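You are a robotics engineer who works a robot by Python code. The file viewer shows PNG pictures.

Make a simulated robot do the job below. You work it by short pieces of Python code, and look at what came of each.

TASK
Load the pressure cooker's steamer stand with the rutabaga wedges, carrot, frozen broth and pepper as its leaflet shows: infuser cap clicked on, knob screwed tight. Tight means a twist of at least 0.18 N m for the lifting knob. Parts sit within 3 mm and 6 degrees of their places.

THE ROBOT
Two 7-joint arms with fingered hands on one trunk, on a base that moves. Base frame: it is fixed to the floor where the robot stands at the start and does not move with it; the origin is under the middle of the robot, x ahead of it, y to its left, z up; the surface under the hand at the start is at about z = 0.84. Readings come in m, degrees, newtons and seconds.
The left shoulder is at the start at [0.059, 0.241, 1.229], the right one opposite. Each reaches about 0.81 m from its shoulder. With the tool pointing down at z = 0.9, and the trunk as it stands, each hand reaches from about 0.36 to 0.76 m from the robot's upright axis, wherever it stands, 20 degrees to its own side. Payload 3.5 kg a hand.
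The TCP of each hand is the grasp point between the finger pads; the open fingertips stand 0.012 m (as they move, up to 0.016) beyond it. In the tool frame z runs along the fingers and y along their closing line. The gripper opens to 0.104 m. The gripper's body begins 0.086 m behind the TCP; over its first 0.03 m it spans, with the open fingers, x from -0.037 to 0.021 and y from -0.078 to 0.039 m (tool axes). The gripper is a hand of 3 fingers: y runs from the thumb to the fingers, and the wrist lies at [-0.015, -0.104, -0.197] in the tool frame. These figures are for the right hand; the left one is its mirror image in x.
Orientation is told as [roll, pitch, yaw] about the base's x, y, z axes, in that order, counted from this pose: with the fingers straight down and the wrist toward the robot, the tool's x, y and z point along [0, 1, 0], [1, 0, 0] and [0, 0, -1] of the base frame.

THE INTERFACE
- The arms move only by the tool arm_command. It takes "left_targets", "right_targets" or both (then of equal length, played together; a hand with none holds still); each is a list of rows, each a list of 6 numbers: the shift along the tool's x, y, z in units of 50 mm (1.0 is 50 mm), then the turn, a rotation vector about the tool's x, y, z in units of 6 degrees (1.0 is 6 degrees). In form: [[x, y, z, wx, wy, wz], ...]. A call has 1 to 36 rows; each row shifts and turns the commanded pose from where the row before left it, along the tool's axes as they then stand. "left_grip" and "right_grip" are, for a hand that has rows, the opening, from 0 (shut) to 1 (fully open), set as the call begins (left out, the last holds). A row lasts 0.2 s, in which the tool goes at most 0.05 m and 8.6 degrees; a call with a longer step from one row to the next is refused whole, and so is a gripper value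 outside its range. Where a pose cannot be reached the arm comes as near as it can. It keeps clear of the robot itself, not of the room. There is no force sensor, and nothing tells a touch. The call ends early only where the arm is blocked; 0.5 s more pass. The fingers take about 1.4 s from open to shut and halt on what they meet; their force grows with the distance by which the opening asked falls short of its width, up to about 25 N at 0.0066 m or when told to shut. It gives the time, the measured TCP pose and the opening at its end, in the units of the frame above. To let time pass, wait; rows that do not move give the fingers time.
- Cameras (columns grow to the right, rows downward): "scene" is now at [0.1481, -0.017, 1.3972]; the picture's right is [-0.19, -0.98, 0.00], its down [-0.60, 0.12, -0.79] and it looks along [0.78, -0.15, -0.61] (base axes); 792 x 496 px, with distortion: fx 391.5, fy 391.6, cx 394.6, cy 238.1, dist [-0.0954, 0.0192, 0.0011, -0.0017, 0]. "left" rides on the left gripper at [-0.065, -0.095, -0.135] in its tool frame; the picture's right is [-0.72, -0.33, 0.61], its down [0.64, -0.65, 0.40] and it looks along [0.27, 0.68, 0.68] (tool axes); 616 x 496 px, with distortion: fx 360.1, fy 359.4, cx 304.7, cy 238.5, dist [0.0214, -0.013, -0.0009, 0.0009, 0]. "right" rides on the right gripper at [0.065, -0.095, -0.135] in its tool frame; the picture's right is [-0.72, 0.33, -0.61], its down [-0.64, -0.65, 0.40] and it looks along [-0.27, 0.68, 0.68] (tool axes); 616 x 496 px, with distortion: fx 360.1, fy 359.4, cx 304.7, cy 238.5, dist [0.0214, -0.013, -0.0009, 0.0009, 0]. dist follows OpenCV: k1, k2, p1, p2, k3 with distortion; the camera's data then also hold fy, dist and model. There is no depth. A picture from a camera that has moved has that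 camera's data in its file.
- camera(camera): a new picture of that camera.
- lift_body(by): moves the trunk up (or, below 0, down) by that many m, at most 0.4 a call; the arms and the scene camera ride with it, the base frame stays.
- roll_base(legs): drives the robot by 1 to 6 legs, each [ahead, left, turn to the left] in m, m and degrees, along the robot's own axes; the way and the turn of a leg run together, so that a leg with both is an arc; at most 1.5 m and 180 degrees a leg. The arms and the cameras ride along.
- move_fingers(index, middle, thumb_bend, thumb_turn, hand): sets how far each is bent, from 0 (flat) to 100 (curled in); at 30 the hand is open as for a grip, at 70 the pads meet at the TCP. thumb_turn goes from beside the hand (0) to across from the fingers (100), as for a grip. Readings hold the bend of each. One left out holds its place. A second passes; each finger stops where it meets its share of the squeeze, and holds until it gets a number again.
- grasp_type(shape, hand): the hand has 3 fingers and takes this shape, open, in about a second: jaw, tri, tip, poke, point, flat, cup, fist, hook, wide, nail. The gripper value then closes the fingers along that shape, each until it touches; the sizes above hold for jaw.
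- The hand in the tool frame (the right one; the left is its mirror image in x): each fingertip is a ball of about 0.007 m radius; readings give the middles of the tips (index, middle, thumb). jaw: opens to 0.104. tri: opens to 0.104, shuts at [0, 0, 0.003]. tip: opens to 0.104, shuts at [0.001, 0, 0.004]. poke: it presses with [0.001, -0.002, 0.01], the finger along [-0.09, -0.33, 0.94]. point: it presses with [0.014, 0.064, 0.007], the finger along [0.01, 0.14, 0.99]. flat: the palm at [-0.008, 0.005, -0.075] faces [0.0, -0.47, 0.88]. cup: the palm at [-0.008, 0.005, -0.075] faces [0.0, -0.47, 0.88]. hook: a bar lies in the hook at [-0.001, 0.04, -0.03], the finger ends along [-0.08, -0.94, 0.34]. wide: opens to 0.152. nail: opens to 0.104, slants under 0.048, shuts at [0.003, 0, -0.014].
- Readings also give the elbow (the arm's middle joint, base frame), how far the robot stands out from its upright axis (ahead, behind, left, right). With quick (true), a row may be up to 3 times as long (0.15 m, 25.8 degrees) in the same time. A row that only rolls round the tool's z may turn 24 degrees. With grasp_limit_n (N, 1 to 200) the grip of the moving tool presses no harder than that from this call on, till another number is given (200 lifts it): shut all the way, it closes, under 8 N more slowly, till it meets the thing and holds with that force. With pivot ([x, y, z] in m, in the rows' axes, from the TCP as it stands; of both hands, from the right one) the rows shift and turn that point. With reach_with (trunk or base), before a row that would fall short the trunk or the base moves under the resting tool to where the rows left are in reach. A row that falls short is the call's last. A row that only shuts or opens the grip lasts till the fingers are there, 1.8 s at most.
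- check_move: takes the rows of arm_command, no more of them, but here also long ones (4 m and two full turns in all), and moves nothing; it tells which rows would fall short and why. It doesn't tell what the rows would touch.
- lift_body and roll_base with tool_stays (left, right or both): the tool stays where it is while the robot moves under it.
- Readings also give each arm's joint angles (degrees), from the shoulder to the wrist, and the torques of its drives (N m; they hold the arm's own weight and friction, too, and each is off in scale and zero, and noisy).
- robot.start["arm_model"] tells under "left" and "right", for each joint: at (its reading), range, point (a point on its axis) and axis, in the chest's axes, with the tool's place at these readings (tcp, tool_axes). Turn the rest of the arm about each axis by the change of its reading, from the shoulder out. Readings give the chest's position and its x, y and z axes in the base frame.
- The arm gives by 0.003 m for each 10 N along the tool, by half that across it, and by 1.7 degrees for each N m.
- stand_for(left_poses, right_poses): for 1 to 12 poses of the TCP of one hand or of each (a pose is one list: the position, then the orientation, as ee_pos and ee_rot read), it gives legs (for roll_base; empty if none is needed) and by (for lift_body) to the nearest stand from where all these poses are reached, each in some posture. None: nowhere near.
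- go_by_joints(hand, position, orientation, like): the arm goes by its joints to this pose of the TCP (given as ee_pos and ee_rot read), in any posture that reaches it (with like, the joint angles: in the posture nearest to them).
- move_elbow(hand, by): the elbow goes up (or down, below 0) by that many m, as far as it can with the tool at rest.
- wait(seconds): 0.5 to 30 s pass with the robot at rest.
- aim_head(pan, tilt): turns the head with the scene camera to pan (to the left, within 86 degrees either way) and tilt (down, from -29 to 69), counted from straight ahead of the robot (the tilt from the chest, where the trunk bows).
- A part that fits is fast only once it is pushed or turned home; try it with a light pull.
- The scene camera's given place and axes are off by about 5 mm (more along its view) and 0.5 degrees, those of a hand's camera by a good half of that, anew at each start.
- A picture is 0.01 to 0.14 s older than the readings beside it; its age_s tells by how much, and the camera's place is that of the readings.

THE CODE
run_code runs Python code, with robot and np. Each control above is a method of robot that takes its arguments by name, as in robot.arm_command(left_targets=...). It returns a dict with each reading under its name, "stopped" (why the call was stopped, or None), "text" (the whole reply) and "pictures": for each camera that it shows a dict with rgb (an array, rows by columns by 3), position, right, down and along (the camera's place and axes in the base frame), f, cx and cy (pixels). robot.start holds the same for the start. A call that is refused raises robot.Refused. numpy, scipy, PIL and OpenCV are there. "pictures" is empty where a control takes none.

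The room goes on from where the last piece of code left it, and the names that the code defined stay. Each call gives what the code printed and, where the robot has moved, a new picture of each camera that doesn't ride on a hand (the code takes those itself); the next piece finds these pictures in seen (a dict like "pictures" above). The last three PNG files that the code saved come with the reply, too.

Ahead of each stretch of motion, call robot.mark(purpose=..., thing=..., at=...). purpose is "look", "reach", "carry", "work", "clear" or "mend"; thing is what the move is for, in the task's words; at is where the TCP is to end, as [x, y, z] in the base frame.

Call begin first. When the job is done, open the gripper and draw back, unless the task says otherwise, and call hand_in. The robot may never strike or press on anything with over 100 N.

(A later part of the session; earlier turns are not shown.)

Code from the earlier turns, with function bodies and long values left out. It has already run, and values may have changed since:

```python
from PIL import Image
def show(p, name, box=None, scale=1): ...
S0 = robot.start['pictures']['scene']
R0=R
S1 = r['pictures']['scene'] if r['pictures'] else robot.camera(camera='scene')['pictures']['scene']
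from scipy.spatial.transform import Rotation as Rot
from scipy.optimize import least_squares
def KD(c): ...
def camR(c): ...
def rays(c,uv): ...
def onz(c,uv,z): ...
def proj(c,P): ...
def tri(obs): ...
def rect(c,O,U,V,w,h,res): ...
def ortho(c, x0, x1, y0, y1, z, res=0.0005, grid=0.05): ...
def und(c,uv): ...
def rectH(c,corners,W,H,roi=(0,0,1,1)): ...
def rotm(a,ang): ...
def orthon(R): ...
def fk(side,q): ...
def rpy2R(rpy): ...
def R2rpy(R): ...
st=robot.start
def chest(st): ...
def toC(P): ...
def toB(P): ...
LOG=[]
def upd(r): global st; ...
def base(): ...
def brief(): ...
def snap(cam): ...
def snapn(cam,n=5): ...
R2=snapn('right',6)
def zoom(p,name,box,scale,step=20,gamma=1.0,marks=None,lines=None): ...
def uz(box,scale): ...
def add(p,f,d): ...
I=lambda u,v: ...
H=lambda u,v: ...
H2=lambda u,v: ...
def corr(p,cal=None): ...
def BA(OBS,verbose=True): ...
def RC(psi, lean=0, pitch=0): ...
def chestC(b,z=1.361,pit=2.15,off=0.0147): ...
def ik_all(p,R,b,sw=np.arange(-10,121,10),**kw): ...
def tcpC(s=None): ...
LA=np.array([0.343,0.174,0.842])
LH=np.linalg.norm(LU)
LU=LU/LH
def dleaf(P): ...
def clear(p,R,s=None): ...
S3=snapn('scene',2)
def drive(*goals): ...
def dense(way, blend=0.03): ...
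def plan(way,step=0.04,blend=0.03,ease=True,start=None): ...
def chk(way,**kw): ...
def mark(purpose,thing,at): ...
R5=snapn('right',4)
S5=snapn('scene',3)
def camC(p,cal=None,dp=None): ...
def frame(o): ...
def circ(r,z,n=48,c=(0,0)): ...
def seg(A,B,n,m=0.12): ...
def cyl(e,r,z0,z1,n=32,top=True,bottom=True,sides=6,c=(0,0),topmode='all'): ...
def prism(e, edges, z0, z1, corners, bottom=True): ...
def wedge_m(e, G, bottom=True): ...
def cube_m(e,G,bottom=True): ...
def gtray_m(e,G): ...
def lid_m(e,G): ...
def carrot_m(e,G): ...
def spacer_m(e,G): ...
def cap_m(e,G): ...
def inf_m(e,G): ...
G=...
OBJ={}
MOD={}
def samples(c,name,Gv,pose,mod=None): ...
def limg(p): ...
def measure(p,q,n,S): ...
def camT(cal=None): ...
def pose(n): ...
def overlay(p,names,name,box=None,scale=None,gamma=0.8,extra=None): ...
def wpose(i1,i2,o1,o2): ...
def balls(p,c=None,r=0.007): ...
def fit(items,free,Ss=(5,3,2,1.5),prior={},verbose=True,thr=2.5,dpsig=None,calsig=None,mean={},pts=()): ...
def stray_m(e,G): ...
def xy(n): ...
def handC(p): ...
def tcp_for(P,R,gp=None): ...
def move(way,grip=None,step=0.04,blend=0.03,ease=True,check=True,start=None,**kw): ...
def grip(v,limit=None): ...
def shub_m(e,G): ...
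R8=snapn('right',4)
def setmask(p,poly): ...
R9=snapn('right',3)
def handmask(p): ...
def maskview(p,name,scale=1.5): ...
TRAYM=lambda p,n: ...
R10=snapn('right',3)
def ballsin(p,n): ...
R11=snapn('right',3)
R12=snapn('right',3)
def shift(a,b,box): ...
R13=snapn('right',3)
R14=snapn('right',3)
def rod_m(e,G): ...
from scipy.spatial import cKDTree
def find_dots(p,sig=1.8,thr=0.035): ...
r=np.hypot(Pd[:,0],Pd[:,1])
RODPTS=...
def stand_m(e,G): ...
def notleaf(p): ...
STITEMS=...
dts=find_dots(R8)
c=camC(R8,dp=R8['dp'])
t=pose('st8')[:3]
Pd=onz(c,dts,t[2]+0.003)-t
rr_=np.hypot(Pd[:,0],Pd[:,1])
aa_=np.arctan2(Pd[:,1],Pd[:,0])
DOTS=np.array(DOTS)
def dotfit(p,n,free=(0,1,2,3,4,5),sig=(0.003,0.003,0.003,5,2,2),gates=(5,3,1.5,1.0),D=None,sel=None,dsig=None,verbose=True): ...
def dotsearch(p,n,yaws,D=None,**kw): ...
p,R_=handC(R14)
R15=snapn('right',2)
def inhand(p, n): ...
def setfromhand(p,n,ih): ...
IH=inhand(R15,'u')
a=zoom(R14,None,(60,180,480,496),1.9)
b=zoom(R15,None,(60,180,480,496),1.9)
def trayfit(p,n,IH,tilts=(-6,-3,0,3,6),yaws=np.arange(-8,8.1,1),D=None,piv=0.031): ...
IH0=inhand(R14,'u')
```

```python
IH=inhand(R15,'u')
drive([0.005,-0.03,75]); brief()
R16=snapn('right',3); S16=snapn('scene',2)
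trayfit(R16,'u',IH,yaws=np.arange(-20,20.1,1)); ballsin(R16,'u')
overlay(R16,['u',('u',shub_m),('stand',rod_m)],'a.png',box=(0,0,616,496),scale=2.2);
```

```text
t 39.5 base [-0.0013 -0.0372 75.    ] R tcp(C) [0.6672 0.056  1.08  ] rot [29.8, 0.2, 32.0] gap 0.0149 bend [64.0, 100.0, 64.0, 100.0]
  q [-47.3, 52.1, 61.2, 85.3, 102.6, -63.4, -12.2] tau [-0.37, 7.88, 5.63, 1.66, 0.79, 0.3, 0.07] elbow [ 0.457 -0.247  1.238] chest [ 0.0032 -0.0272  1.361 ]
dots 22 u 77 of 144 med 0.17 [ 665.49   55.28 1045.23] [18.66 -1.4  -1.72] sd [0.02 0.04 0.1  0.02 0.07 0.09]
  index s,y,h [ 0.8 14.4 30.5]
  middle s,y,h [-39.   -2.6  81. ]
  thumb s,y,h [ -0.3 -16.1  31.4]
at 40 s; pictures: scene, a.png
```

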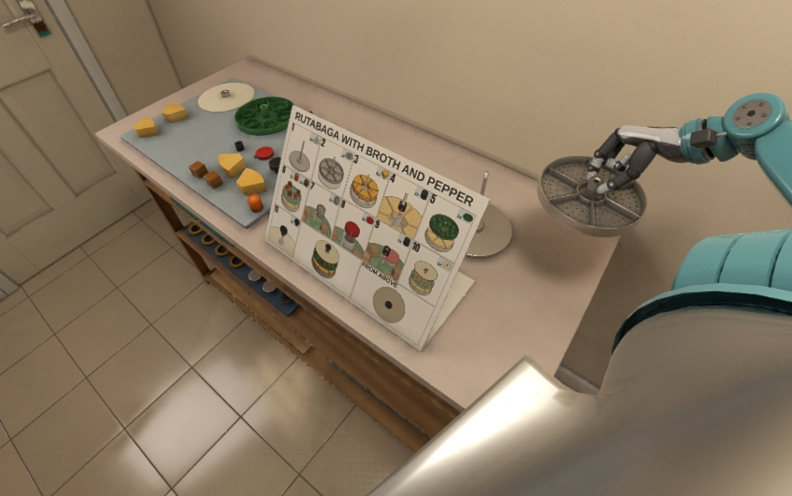

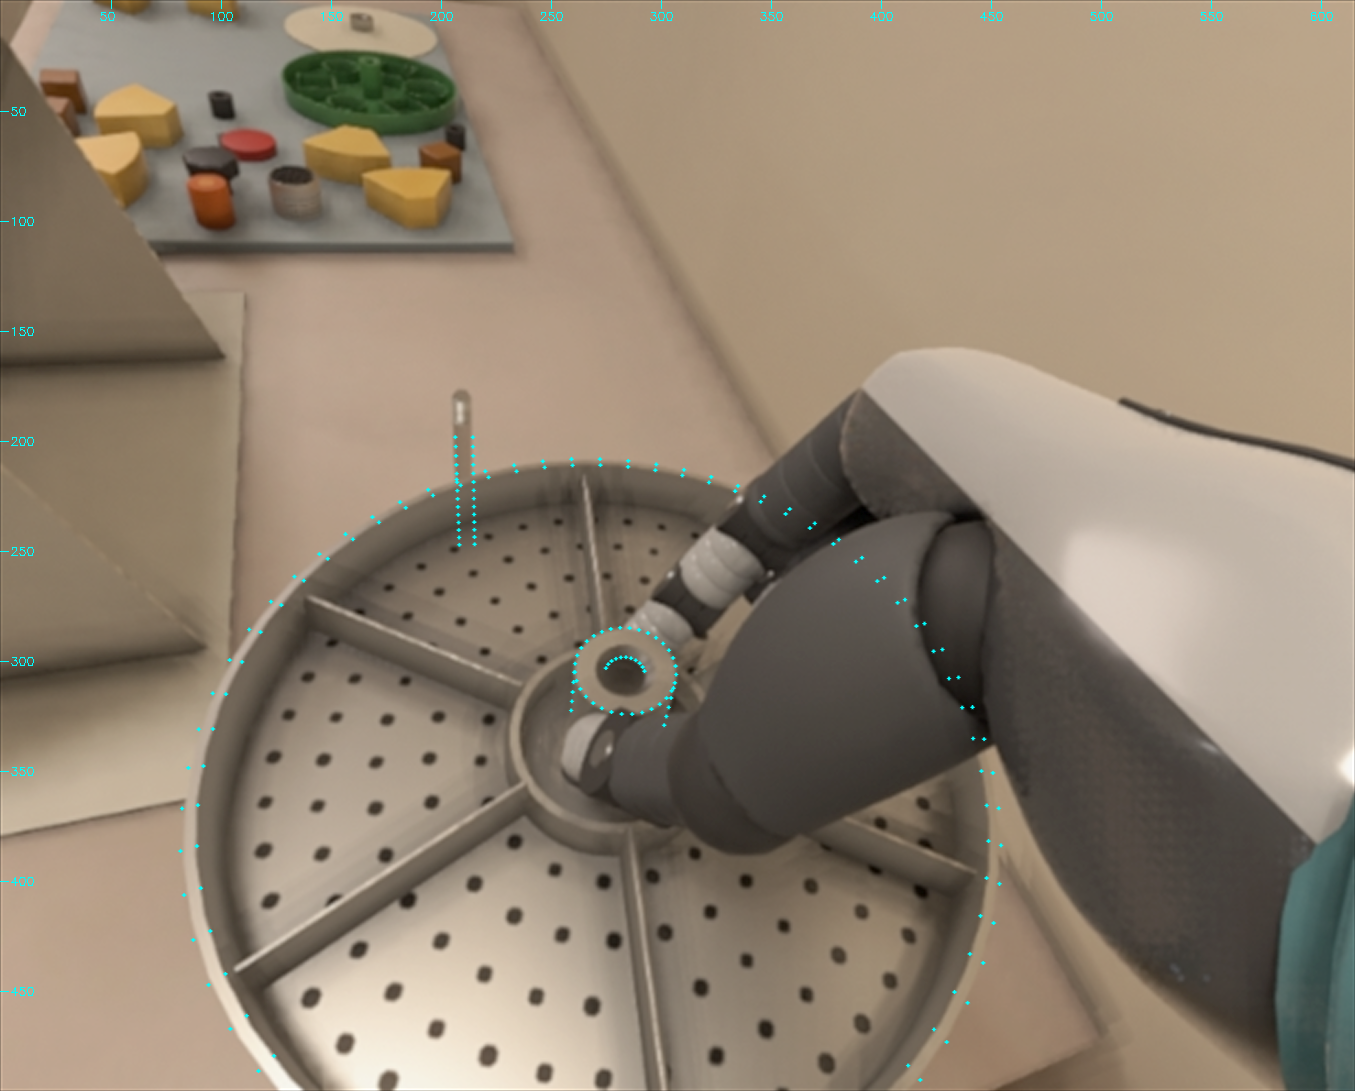

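```python
def rod_m(e,G): return cyl(e,G['r_r'],0.06,G['r_h']-0.004,sides=30,top=False,bottom=False)
def rodtip_m(e,G):
    P,T,N=circ(G['r_r']*0.85,G['r_h'],16); return [(P,T,((e-P)*N).sum(1)/np.linalg.norm((e-P)[:,:2],axis=1)<-0.6)]
STITEMS+=[(R16,'stand',rod_m,lambda P,q:q[:,1]<214),(S16,'stand',rod_m,notleaf(S16)),(S16,'stand',stand_m,notleaf(S16)),(R16,'stand',rodtip_m),(R0,'stand',rodtip_m),(S16,'stand',rodtip_m),(S0,'stand',rodtip_m),(S3,'stand',rodtip_m)]
fit(STITEMS+[(R16,'gt'),(R16,'D'),(R16,'C',wedge_m,lambda P,q:q[:,1]<72),(R16,'k1')],[('stand',0),('stand',1),('stand',2),'b_R','b_t','b_c','b_h','r_r','r_h'],Ss=(2,1.5,1.2),dpsig=(0.0007,0.001),thr=1.5)
a=overlay(R16,[('stand',rod_m),('stand',rodtip_m)],None,box=(185,165,235,225),scale=12); b=zoom(R16,None,(185,165,235,225),12); Image.fromarray(np.hstack([a,b])).save('a.png')
overlay(R16,['gt','C','D','k1','inf','cap','p1','E'],'b.png',box=(20,10,240,120),scale=6)
c=camC(R16); print('gusset tips',onz(c,[(93.5,294),(102,161),(110,133)],0.844))
```

```text
stand0=655.16(0.36) stand1=244.75(0.49) stand2=841.70(0.79) b_R=85.29(0.20) b_t=10.00(0.42) b_c=20.51(0.35) b_h=20.61(0.71) r_r=3.82(0.08) r_h=165.00(0.66)
  n,med R0:stand:75:0.15 R0:stand:28:0.08 S0:stand:44:0.11 S0:stand:4:0.05 S1:stand:20:0.22 4:stand:5:0.62 6:stand:9:0.03 22:stand:22:0.06 23:stand:24:0.02 23:stand:30:0.20 22:stand:5:0.54 R0:stand:5:0.77 23:stand:4:0.64 S0:stand:4:0.66 6:stand:5:0.14 22:gt:56:0.22 22:D:82:0.35 22:C:42:0.16 22:k1:32:0.36
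  dp R0:[-0.5  0.5  0.1][0.02 0.02 0.03] S0:[0.2 0.  0.3][ 0.01 -0.03 -0.01] S1:[0.2 0.2 0.2][ 0.01 -0.02  0.01] 4:[-0.1 -0.1  0. ][-0.01  0.01 -0.01] 6:[-0.2  0.1 -0.3][ 0.02  0.03 -0.  ] 22:[-0.3 -1.2 -1. ][-0.02 -0.    0.04] 23:[0.4 0.  0.5][ 0.01 -0.07 -0.01]
gusset tips [[0.5227 0.2543 0.844 ]
 [0.5251 0.5101 0.844 ]
 [0.5355 0.5896 0.844 ]]
at 40 s; pictures: a.png, b.png
```

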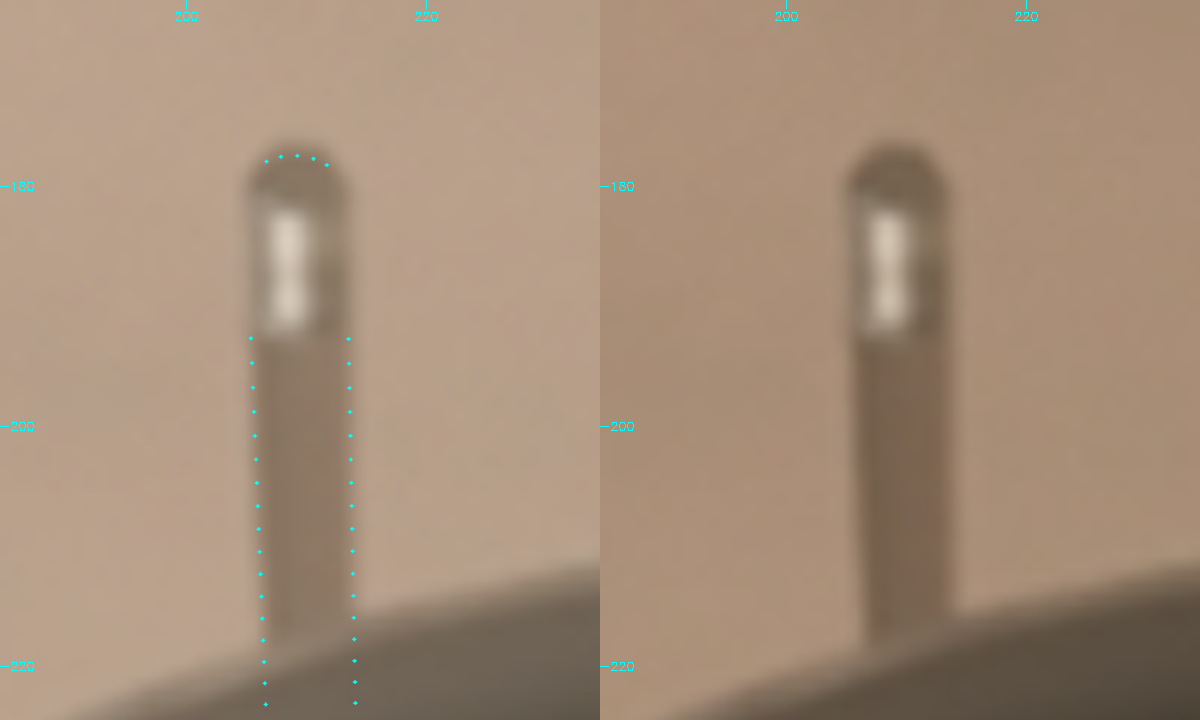

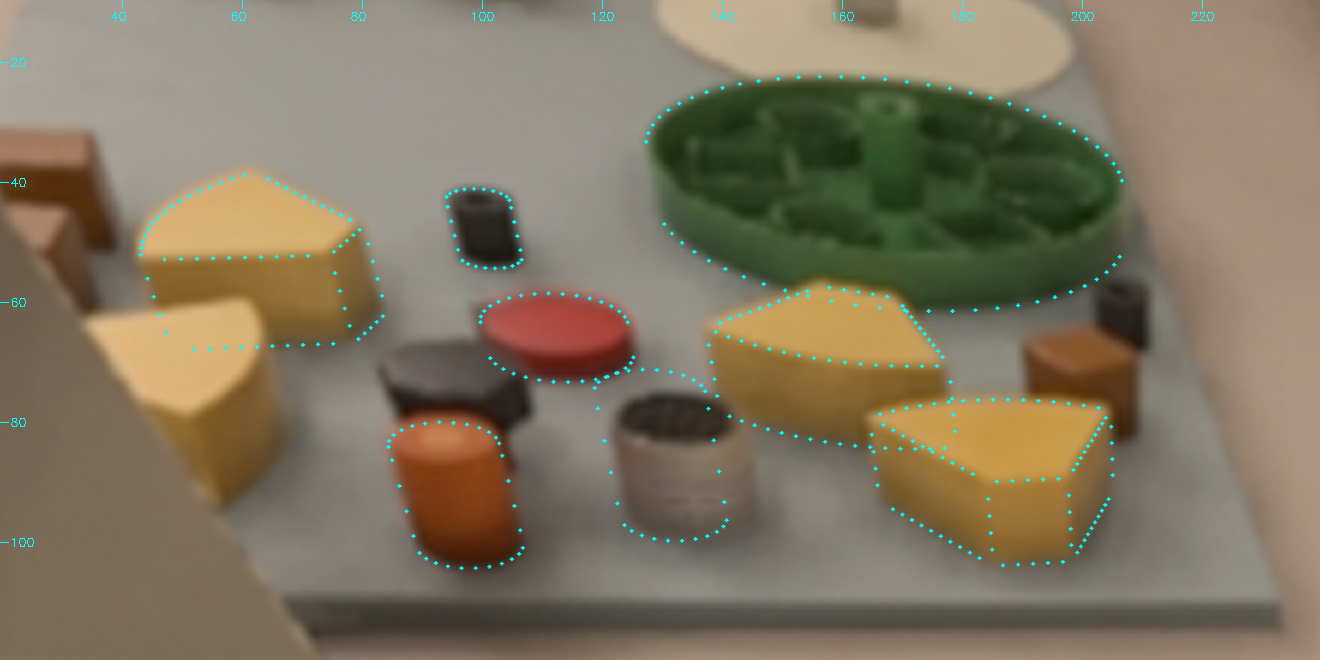

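```python
def dleaf(P):   # distance to the leaflet with its gussets (prism)
    P=np.atleast_2d(P); V=np.array([[0.343,0.842],[0.526,0.842],[0.495,1.107]]); q=P[:,[0,2]]; d=np.full(len(P),9.); ins=np.ones(len(P),bool)
    for i in range(3):
        a,b=V[i],V[(i+1)%3]; t=np.clip((q-a)@(b-a)/((b-a)@(b-a)),0,1); d=np.minimum(d,np.linalg.norm(q-a-t[:,None]*(b-a),axis=1)); ins&=((b-a)[0]*(q-a)[:,1]-(b-a)[1]*(q-a)[:,0])>0
    dv=np.maximum(0,np.maximum(0.25-P[:,1],P[:,1]-0.515)); d1=np.hypot(np.where(ins,0,d),dv)
    Q=P-LA; a=np.clip(Q@LU,0,LH); b=np.clip(Q[:,1],0,0.42)
    return np.minimum(d1,np.linalg.norm(Q-a[:,None]*LU-b[:,None]*np.array([0,1,0]),axis=1))
R16['dp']*=0
setfromhand(R16,'u',IH); trayfit(R16,'u',IH,yaws=np.arange(-6,6.1,1)); IH=inhand(R16,'u')
RODXY=np.array(OBJ['stand'][:2]); ZTOP=1.0075
Rp=RC(45.5,30)
Pt=np.r_[RODXY,ZTOP+0.012]-Rp@IH[0]; p,R_=handC(R16)
chk([(Pt,Rp),(Pt-[0,0,0.16],Rp)])
move([(Pt+[0,-0.03,0.012],Rp),(Pt,Rp)],step=0.025,start=(p,R_))
R17=snapn('right',3); S17=snapn('scene',3)
trayfit(R17,'u',IH,yaws=np.arange(-10,10.1,1)); ballsin(R17,'u'); print('off rod',(np.array(OBJ['u'][:3])-np.r_[RODXY,ZTOP])*1000)
overlay(S17,['u',('stand',rod_m)],'a.png'); overlay(R17,['u','gt','D','k1'],'b.png',box=(0,0,616,496),scale=2);
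```

```text
dots 22 u 77 of 144 med 0.17 [ 665.49   55.28 1045.23] [18.66 -1.4  -1.72] sd [0.02 0.04 0.1  0.02 0.07 0.09]
clear 0.074 0.148 every row is in reach
right fingertips at the last pose, as now bent (base frame): [[0.712, 0.005, 0.89], [0.713, -0.037, 0.941], [0.685, -0.008, 0.891]]
rows 9 err mm [-0.6  0.   0.5] (reading [0.4 0.  0.4] ) deg [ 0.2  -0.01  0.02] gap 0.0149 elbow [ 0.528 -0.143  1.293] q [-21.1, 77.1, 10.4, 83.1, 98.4, -31.1, 18.2]
dots 24 u 76 of 147 med 0.16 [ 655.01  245.01 1019.57] [14.93 -0.56 -1.85] sd [0.02 0.04 0.1  0.02 0.07 0.09]
  index s,y,h [ 0.9 13.9 31. ]
  middle s,y,h [-39.3  -3.4  81.2]
  thumb s,y,h [ -1.5 -16.6  31.5]
off rod [-0.1506  0.2643 12.0745]
at 42 s; pictures: scene, a.png, b.png
```

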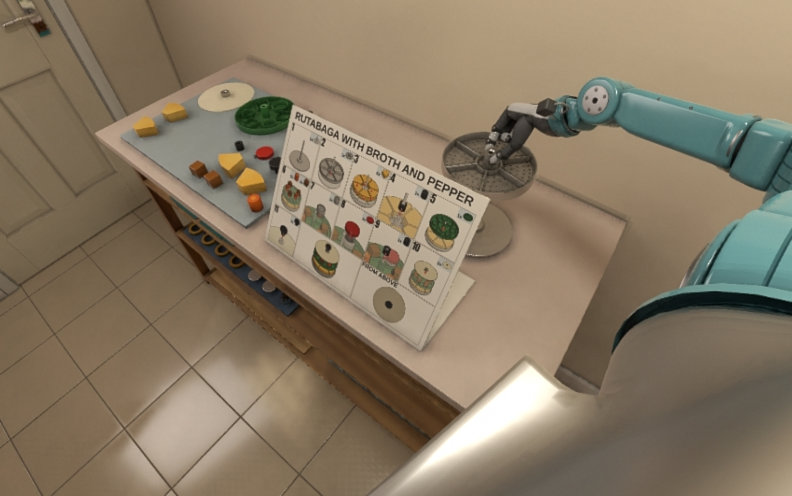

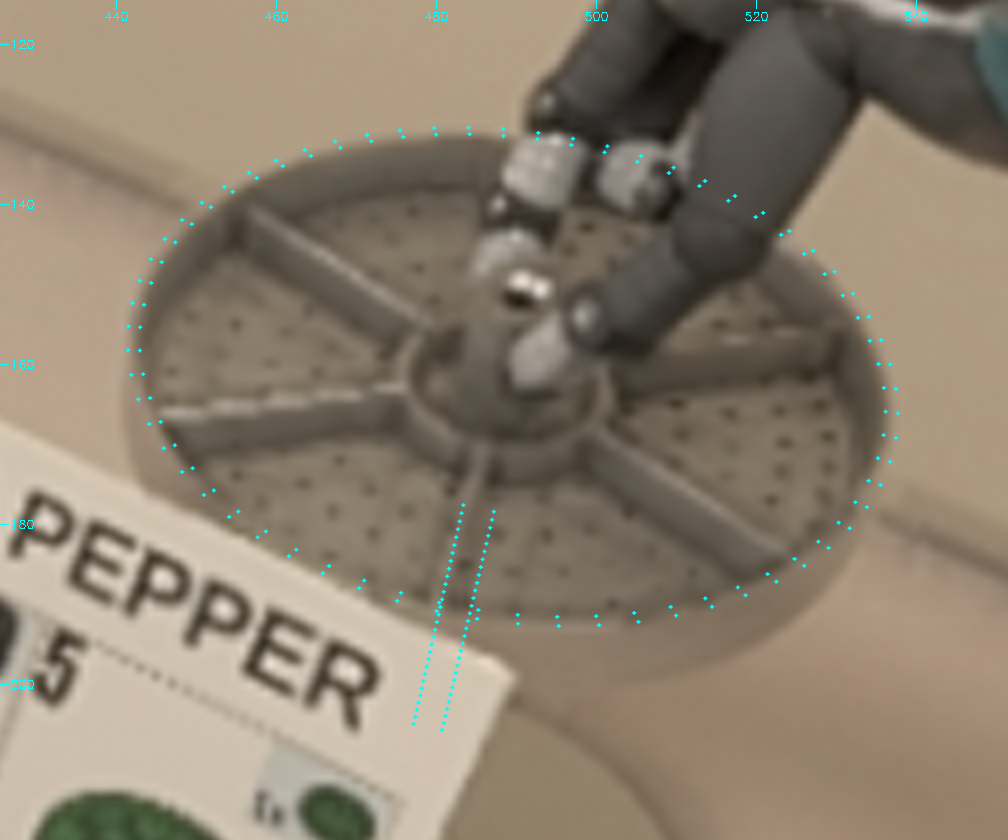

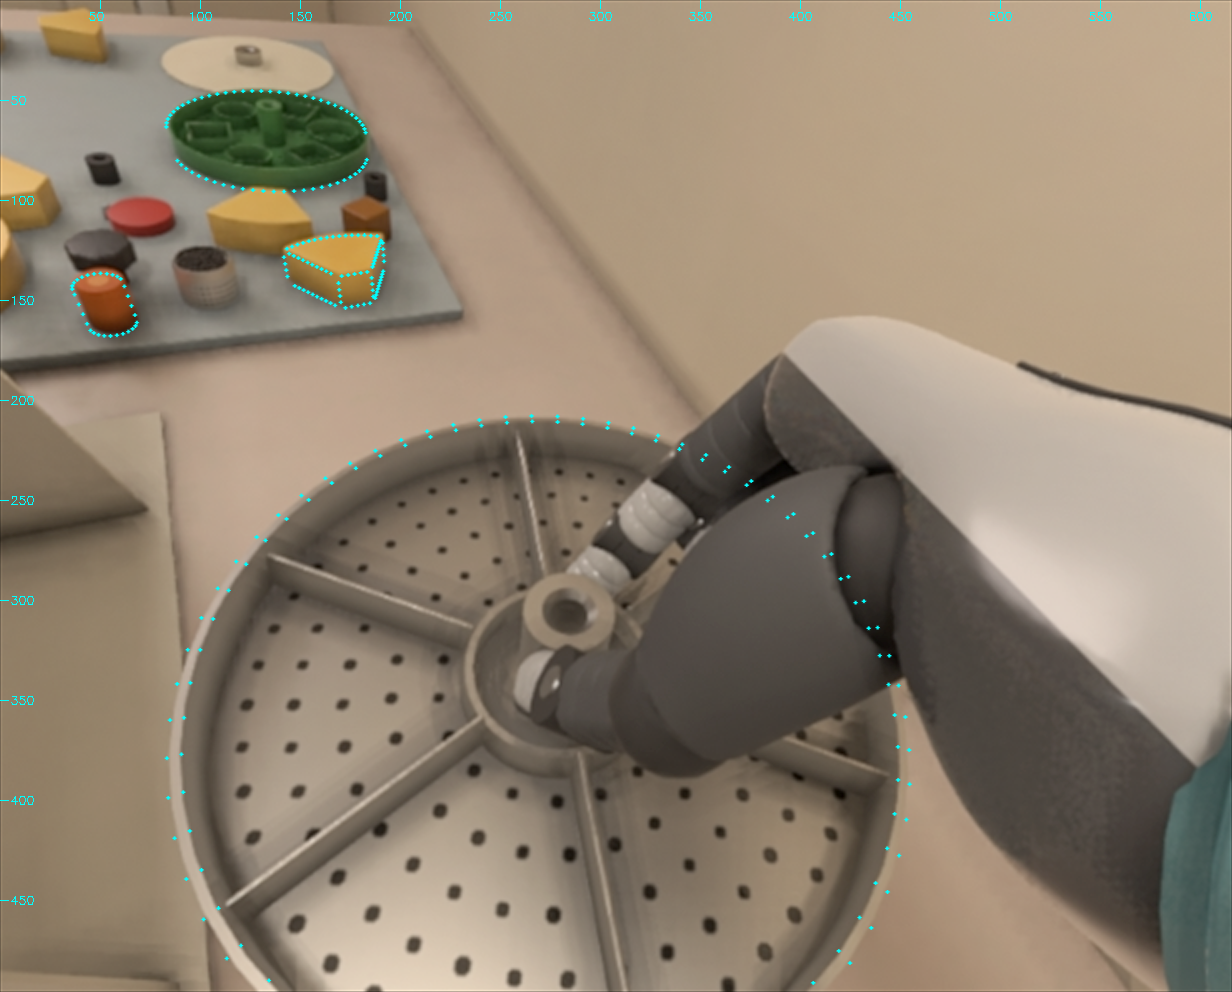

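```python
IH=inhand(R17,'u'); p,R_=handC(R17)
move([(p+[0.0001,-0.0002,-0.020],R_)],step=0.005,start=(p,R_))
R18=snapn('right',2)
trayfit(R18,'u',IH,yaws=np.arange(-10,10.1,1)); ballsin(R18,'u'); print('off rod',(np.array(OBJ['u'][:3])-np.r_[RODXY,ZTOP])*1000, st['right_joint torques'],LOG[-2]['right_joint torques'])
```

```text
rows 6 err mm [-1.  -0.1 -1.2] (reading [-1.   2.4 -0.5] ) deg [ 0.05 -0.07  0.03] gap 0.015 elbow [ 0.527 -0.139  1.281] q [-15.5, 75.9, 3.0, 80.9, 99.4, -29.3, 15.7]
dots 26 u 76 of 146 med 0.17 [654.43 243.71 998.72] [13.11 -3.04 -3.04] sd [0.02 0.04 0.11 0.03 0.07 0.09]
  index s,y,h [ 1.8 14.4 30.7]
  middle s,y,h [-38.4  -3.   80.9]
  thumb s,y,h [ -0.  -16.   31.5]
off rod [-0.7337 -1.0421 -8.781 ] [5.52, 11.63, 5.64, 1.19, 0.34, 0.61, 0.11] [4.71, 10.16, 6.12, 0.72, 0.21, 0.62, 0.1]
at 44 s; pictures: scene
```

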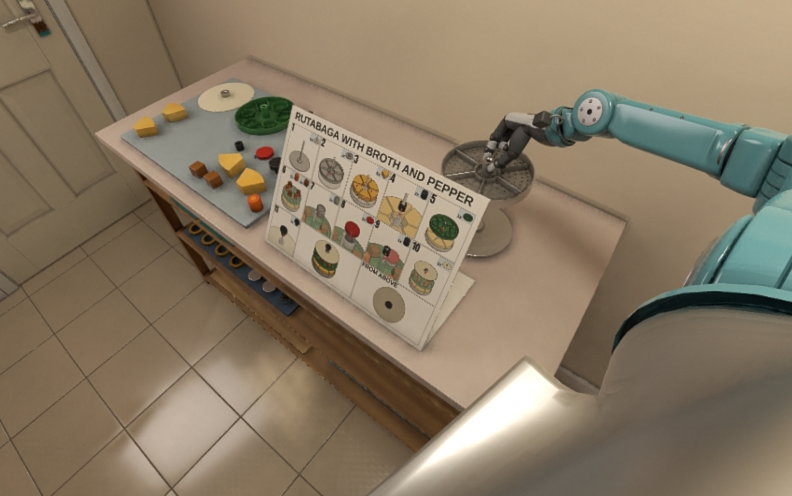

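```python
IH=inhand(R18,'u'); p,R_=handC(R18)
move([(p+[0.0013,-0.0013,-0.006],R_),(p+[0.0013,-0.0013,-0.045],R_)],step=0.008,blend=0.002,start=(p,R_))
R19=snapn('right',2)
trayfit(R19,'u',IH,yaws=np.arange(-10,10.1,1)); ballsin(R19,'u'); print('off rod',(np.array(OBJ['u'][:3])-np.r_[RODXY,ZTOP])*1000, st['right_joint torques'])
overlay(R19,[('u',shub_m),('stand',rod_m),('stand',rodtip_m)],'a.png',box=(220,220,370,380),scale=6);
```

```text
rows 7 err mm [ 1.6  1.3 -0. ] (reading [0.4 1.7 1.4] ) deg [0.03 0.05 0.11] gap 0.015 elbow [ 0.517 -0.131  1.242] q [-6.3, 67.9, -3.3, 74.3, 97.6, -30.6, 8.3]
dots 27 u 78 of 150 med 0.16 [656.29 245.24 953.43] [15.53  0.18 -0.64] sd [0.02 0.04 0.11 0.02 0.08 0.09]
  index s,y,h [-0.  14.1 31. ]
  middle s,y,h [-40.2  -3.3  81.2]
  thumb s,y,h [ -2.  -16.2  31.5]
off rod [  1.1306   0.4893 -54.0731] [5.18, 11.16, 5.33, 0.97, 0.16, 0.48, 0.07]
at 46 s; pictures: scene, a.png
```

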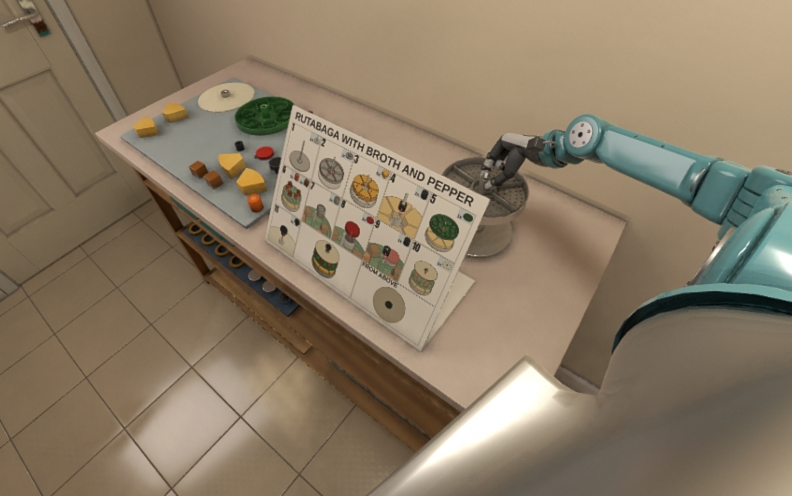

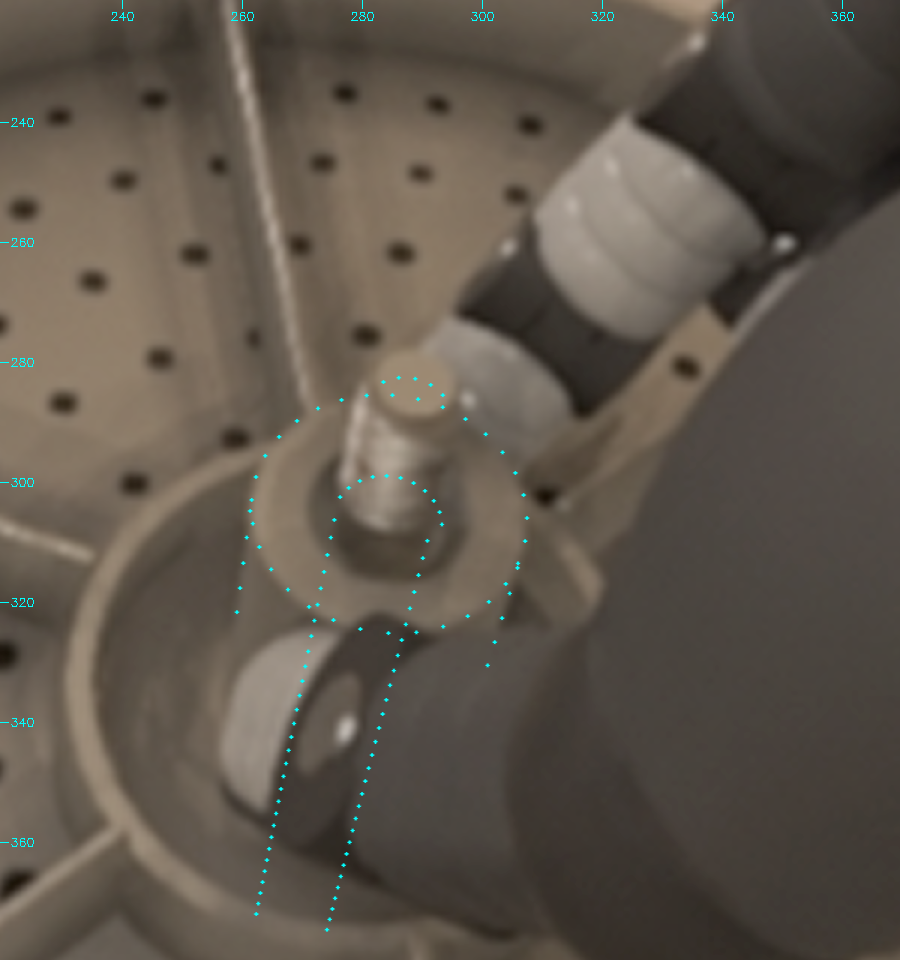

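```python
IH=inhand(R19,'u'); p,R_=handC(R19)
move([(p+[-0.0005,-0.0003,-0.0925],R_)],step=0.014,start=(p,R_))
R20=snapn('right',2)
trayfit(R20,'u',IH,yaws=np.arange(-10,10.1,1)); ballsin(R20,'u'); print('off rod',(np.array(OBJ['u'][:3])-np.r_[RODXY,ZTOP])*1000, st['right_joint torques'])
overlay(R20,['u',('u',shub_m),('stand',rod_m),('stand',rodtip_m)],'a.png',box=(0,0,616,496),scale=2.2);
```

```text
rows 8 err mm [ 0.2 -0.4  1.8] (reading [-0.8 -0.1  1.9] ) deg [ 0.07 -0.03 -0.02] gap 0.0157 elbow [ 0.479 -0.089  1.173] q [6.5, 51.9, -5.8, 54.5, 98.8, -33.4, -13.8]
dots 28 u 75 of 120 med 0.17 [655.65 244.49 863.06] [14.45 -0.53 -0.32] sd [0.02 0.04 0.1  0.03 0.07 0.1 ]
  index s,y,h [-0.2 14.3 30.7]
  middle s,y,h [-40.4  -3.1  80.8]
  thumb s,y,h [ -0.4 -14.7  31.5]
off rod [   0.4842   -0.2621 -144.4392] [5.55, 10.69, 3.88, 2.37, 0.47, 0.28, 0.1]
at 48 s; pictures: scene, a.png
```

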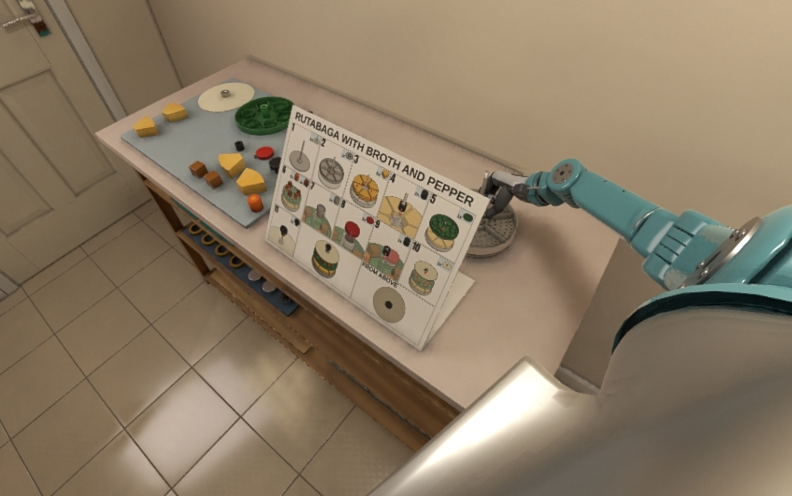

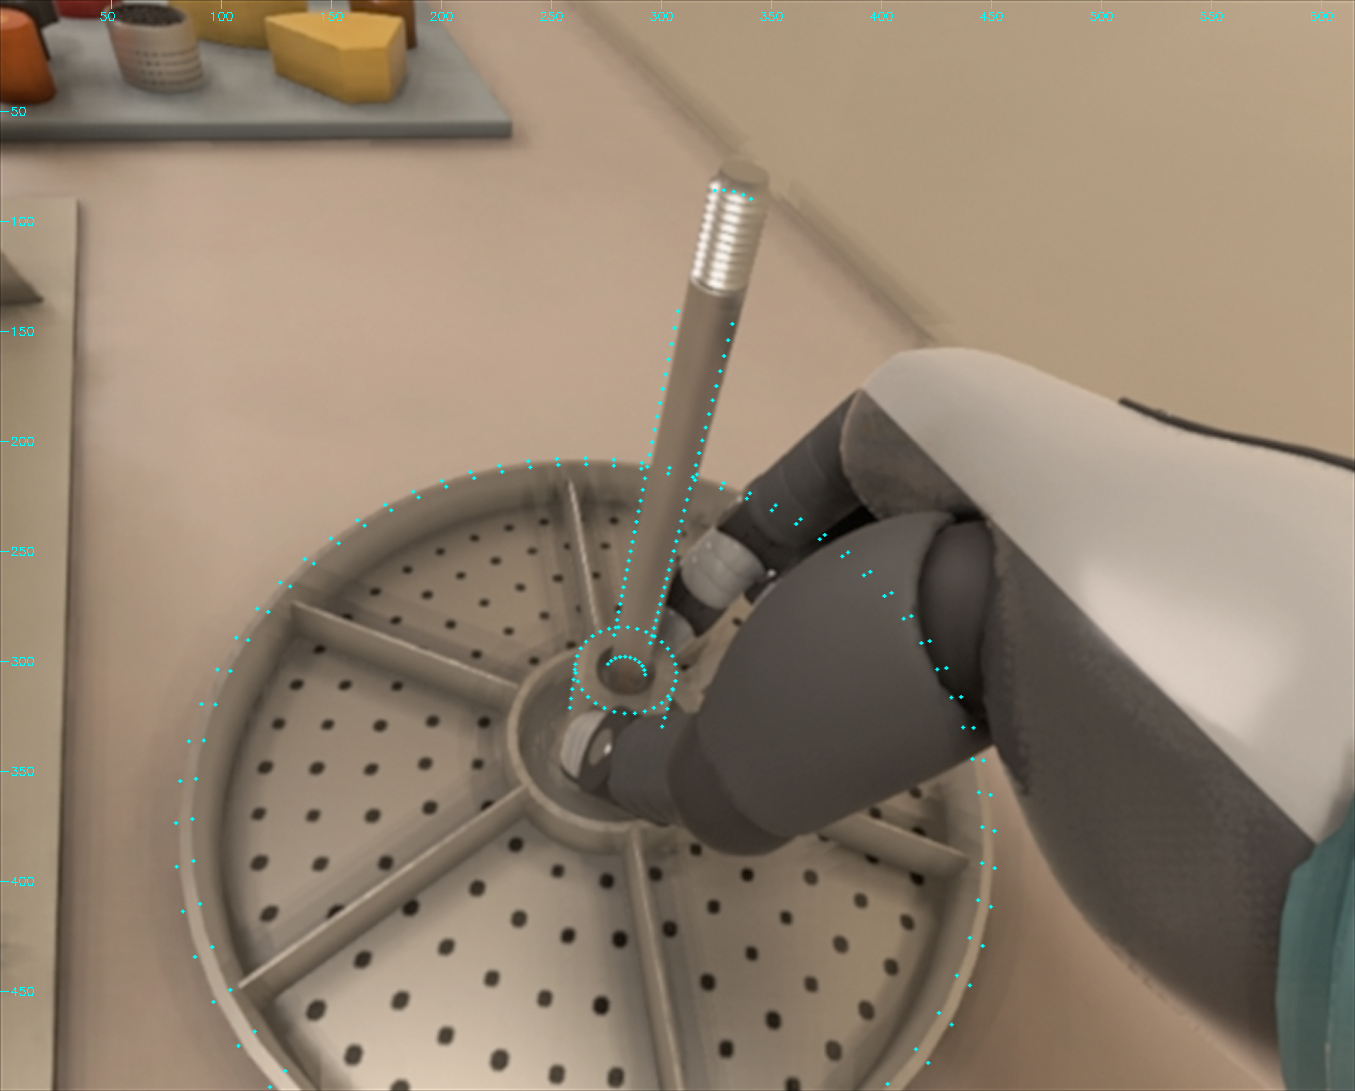

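```python
mark("clear","steel tray",[0.68,0.2,1.08])
IH=inhand(R20,'u')
grip(0.55)
R21=snapn('right',4); S21=snapn('scene',3)
trayfit(R21,'u',IH,yaws=np.arange(-10,10.1,1)); ballsin(R21,'u')
zoom(R21,'a.png',(200,150,480,440),4.5,gamma=0.6,lines=balls(R21))
zoom(S5,'b.png',(410,200,520,300),10,gamma=0.6,step=10)
zoom(R5,'c.png',(200,150,480,440),4.5,gamma=0.6,lines=balls(R5));
```

```text
gap 0.0575 bend [48.0, 93.0, 48.0, 100.0] tips [[0.0003, 0.0353, 0.0045], [-0.0093, -0.0026, -0.0468], [0.0009, -0.0365, 0.0029]]
dots 29 u 77 of 121 med 0.21 [655.45 244.74 859.39] [16.7   0.19 -0.05] sd [0.02 0.04 0.09 0.03 0.07 0.09]
  index s,y,h [-1.  35.5 34.6]
  middle s,y,h [-35.   -2.6  73.9]
  thumb s,y,h [ -1.3 -36.3  35.9]
at 50 s; pictures: scene, a.png, b.png, c.png
```

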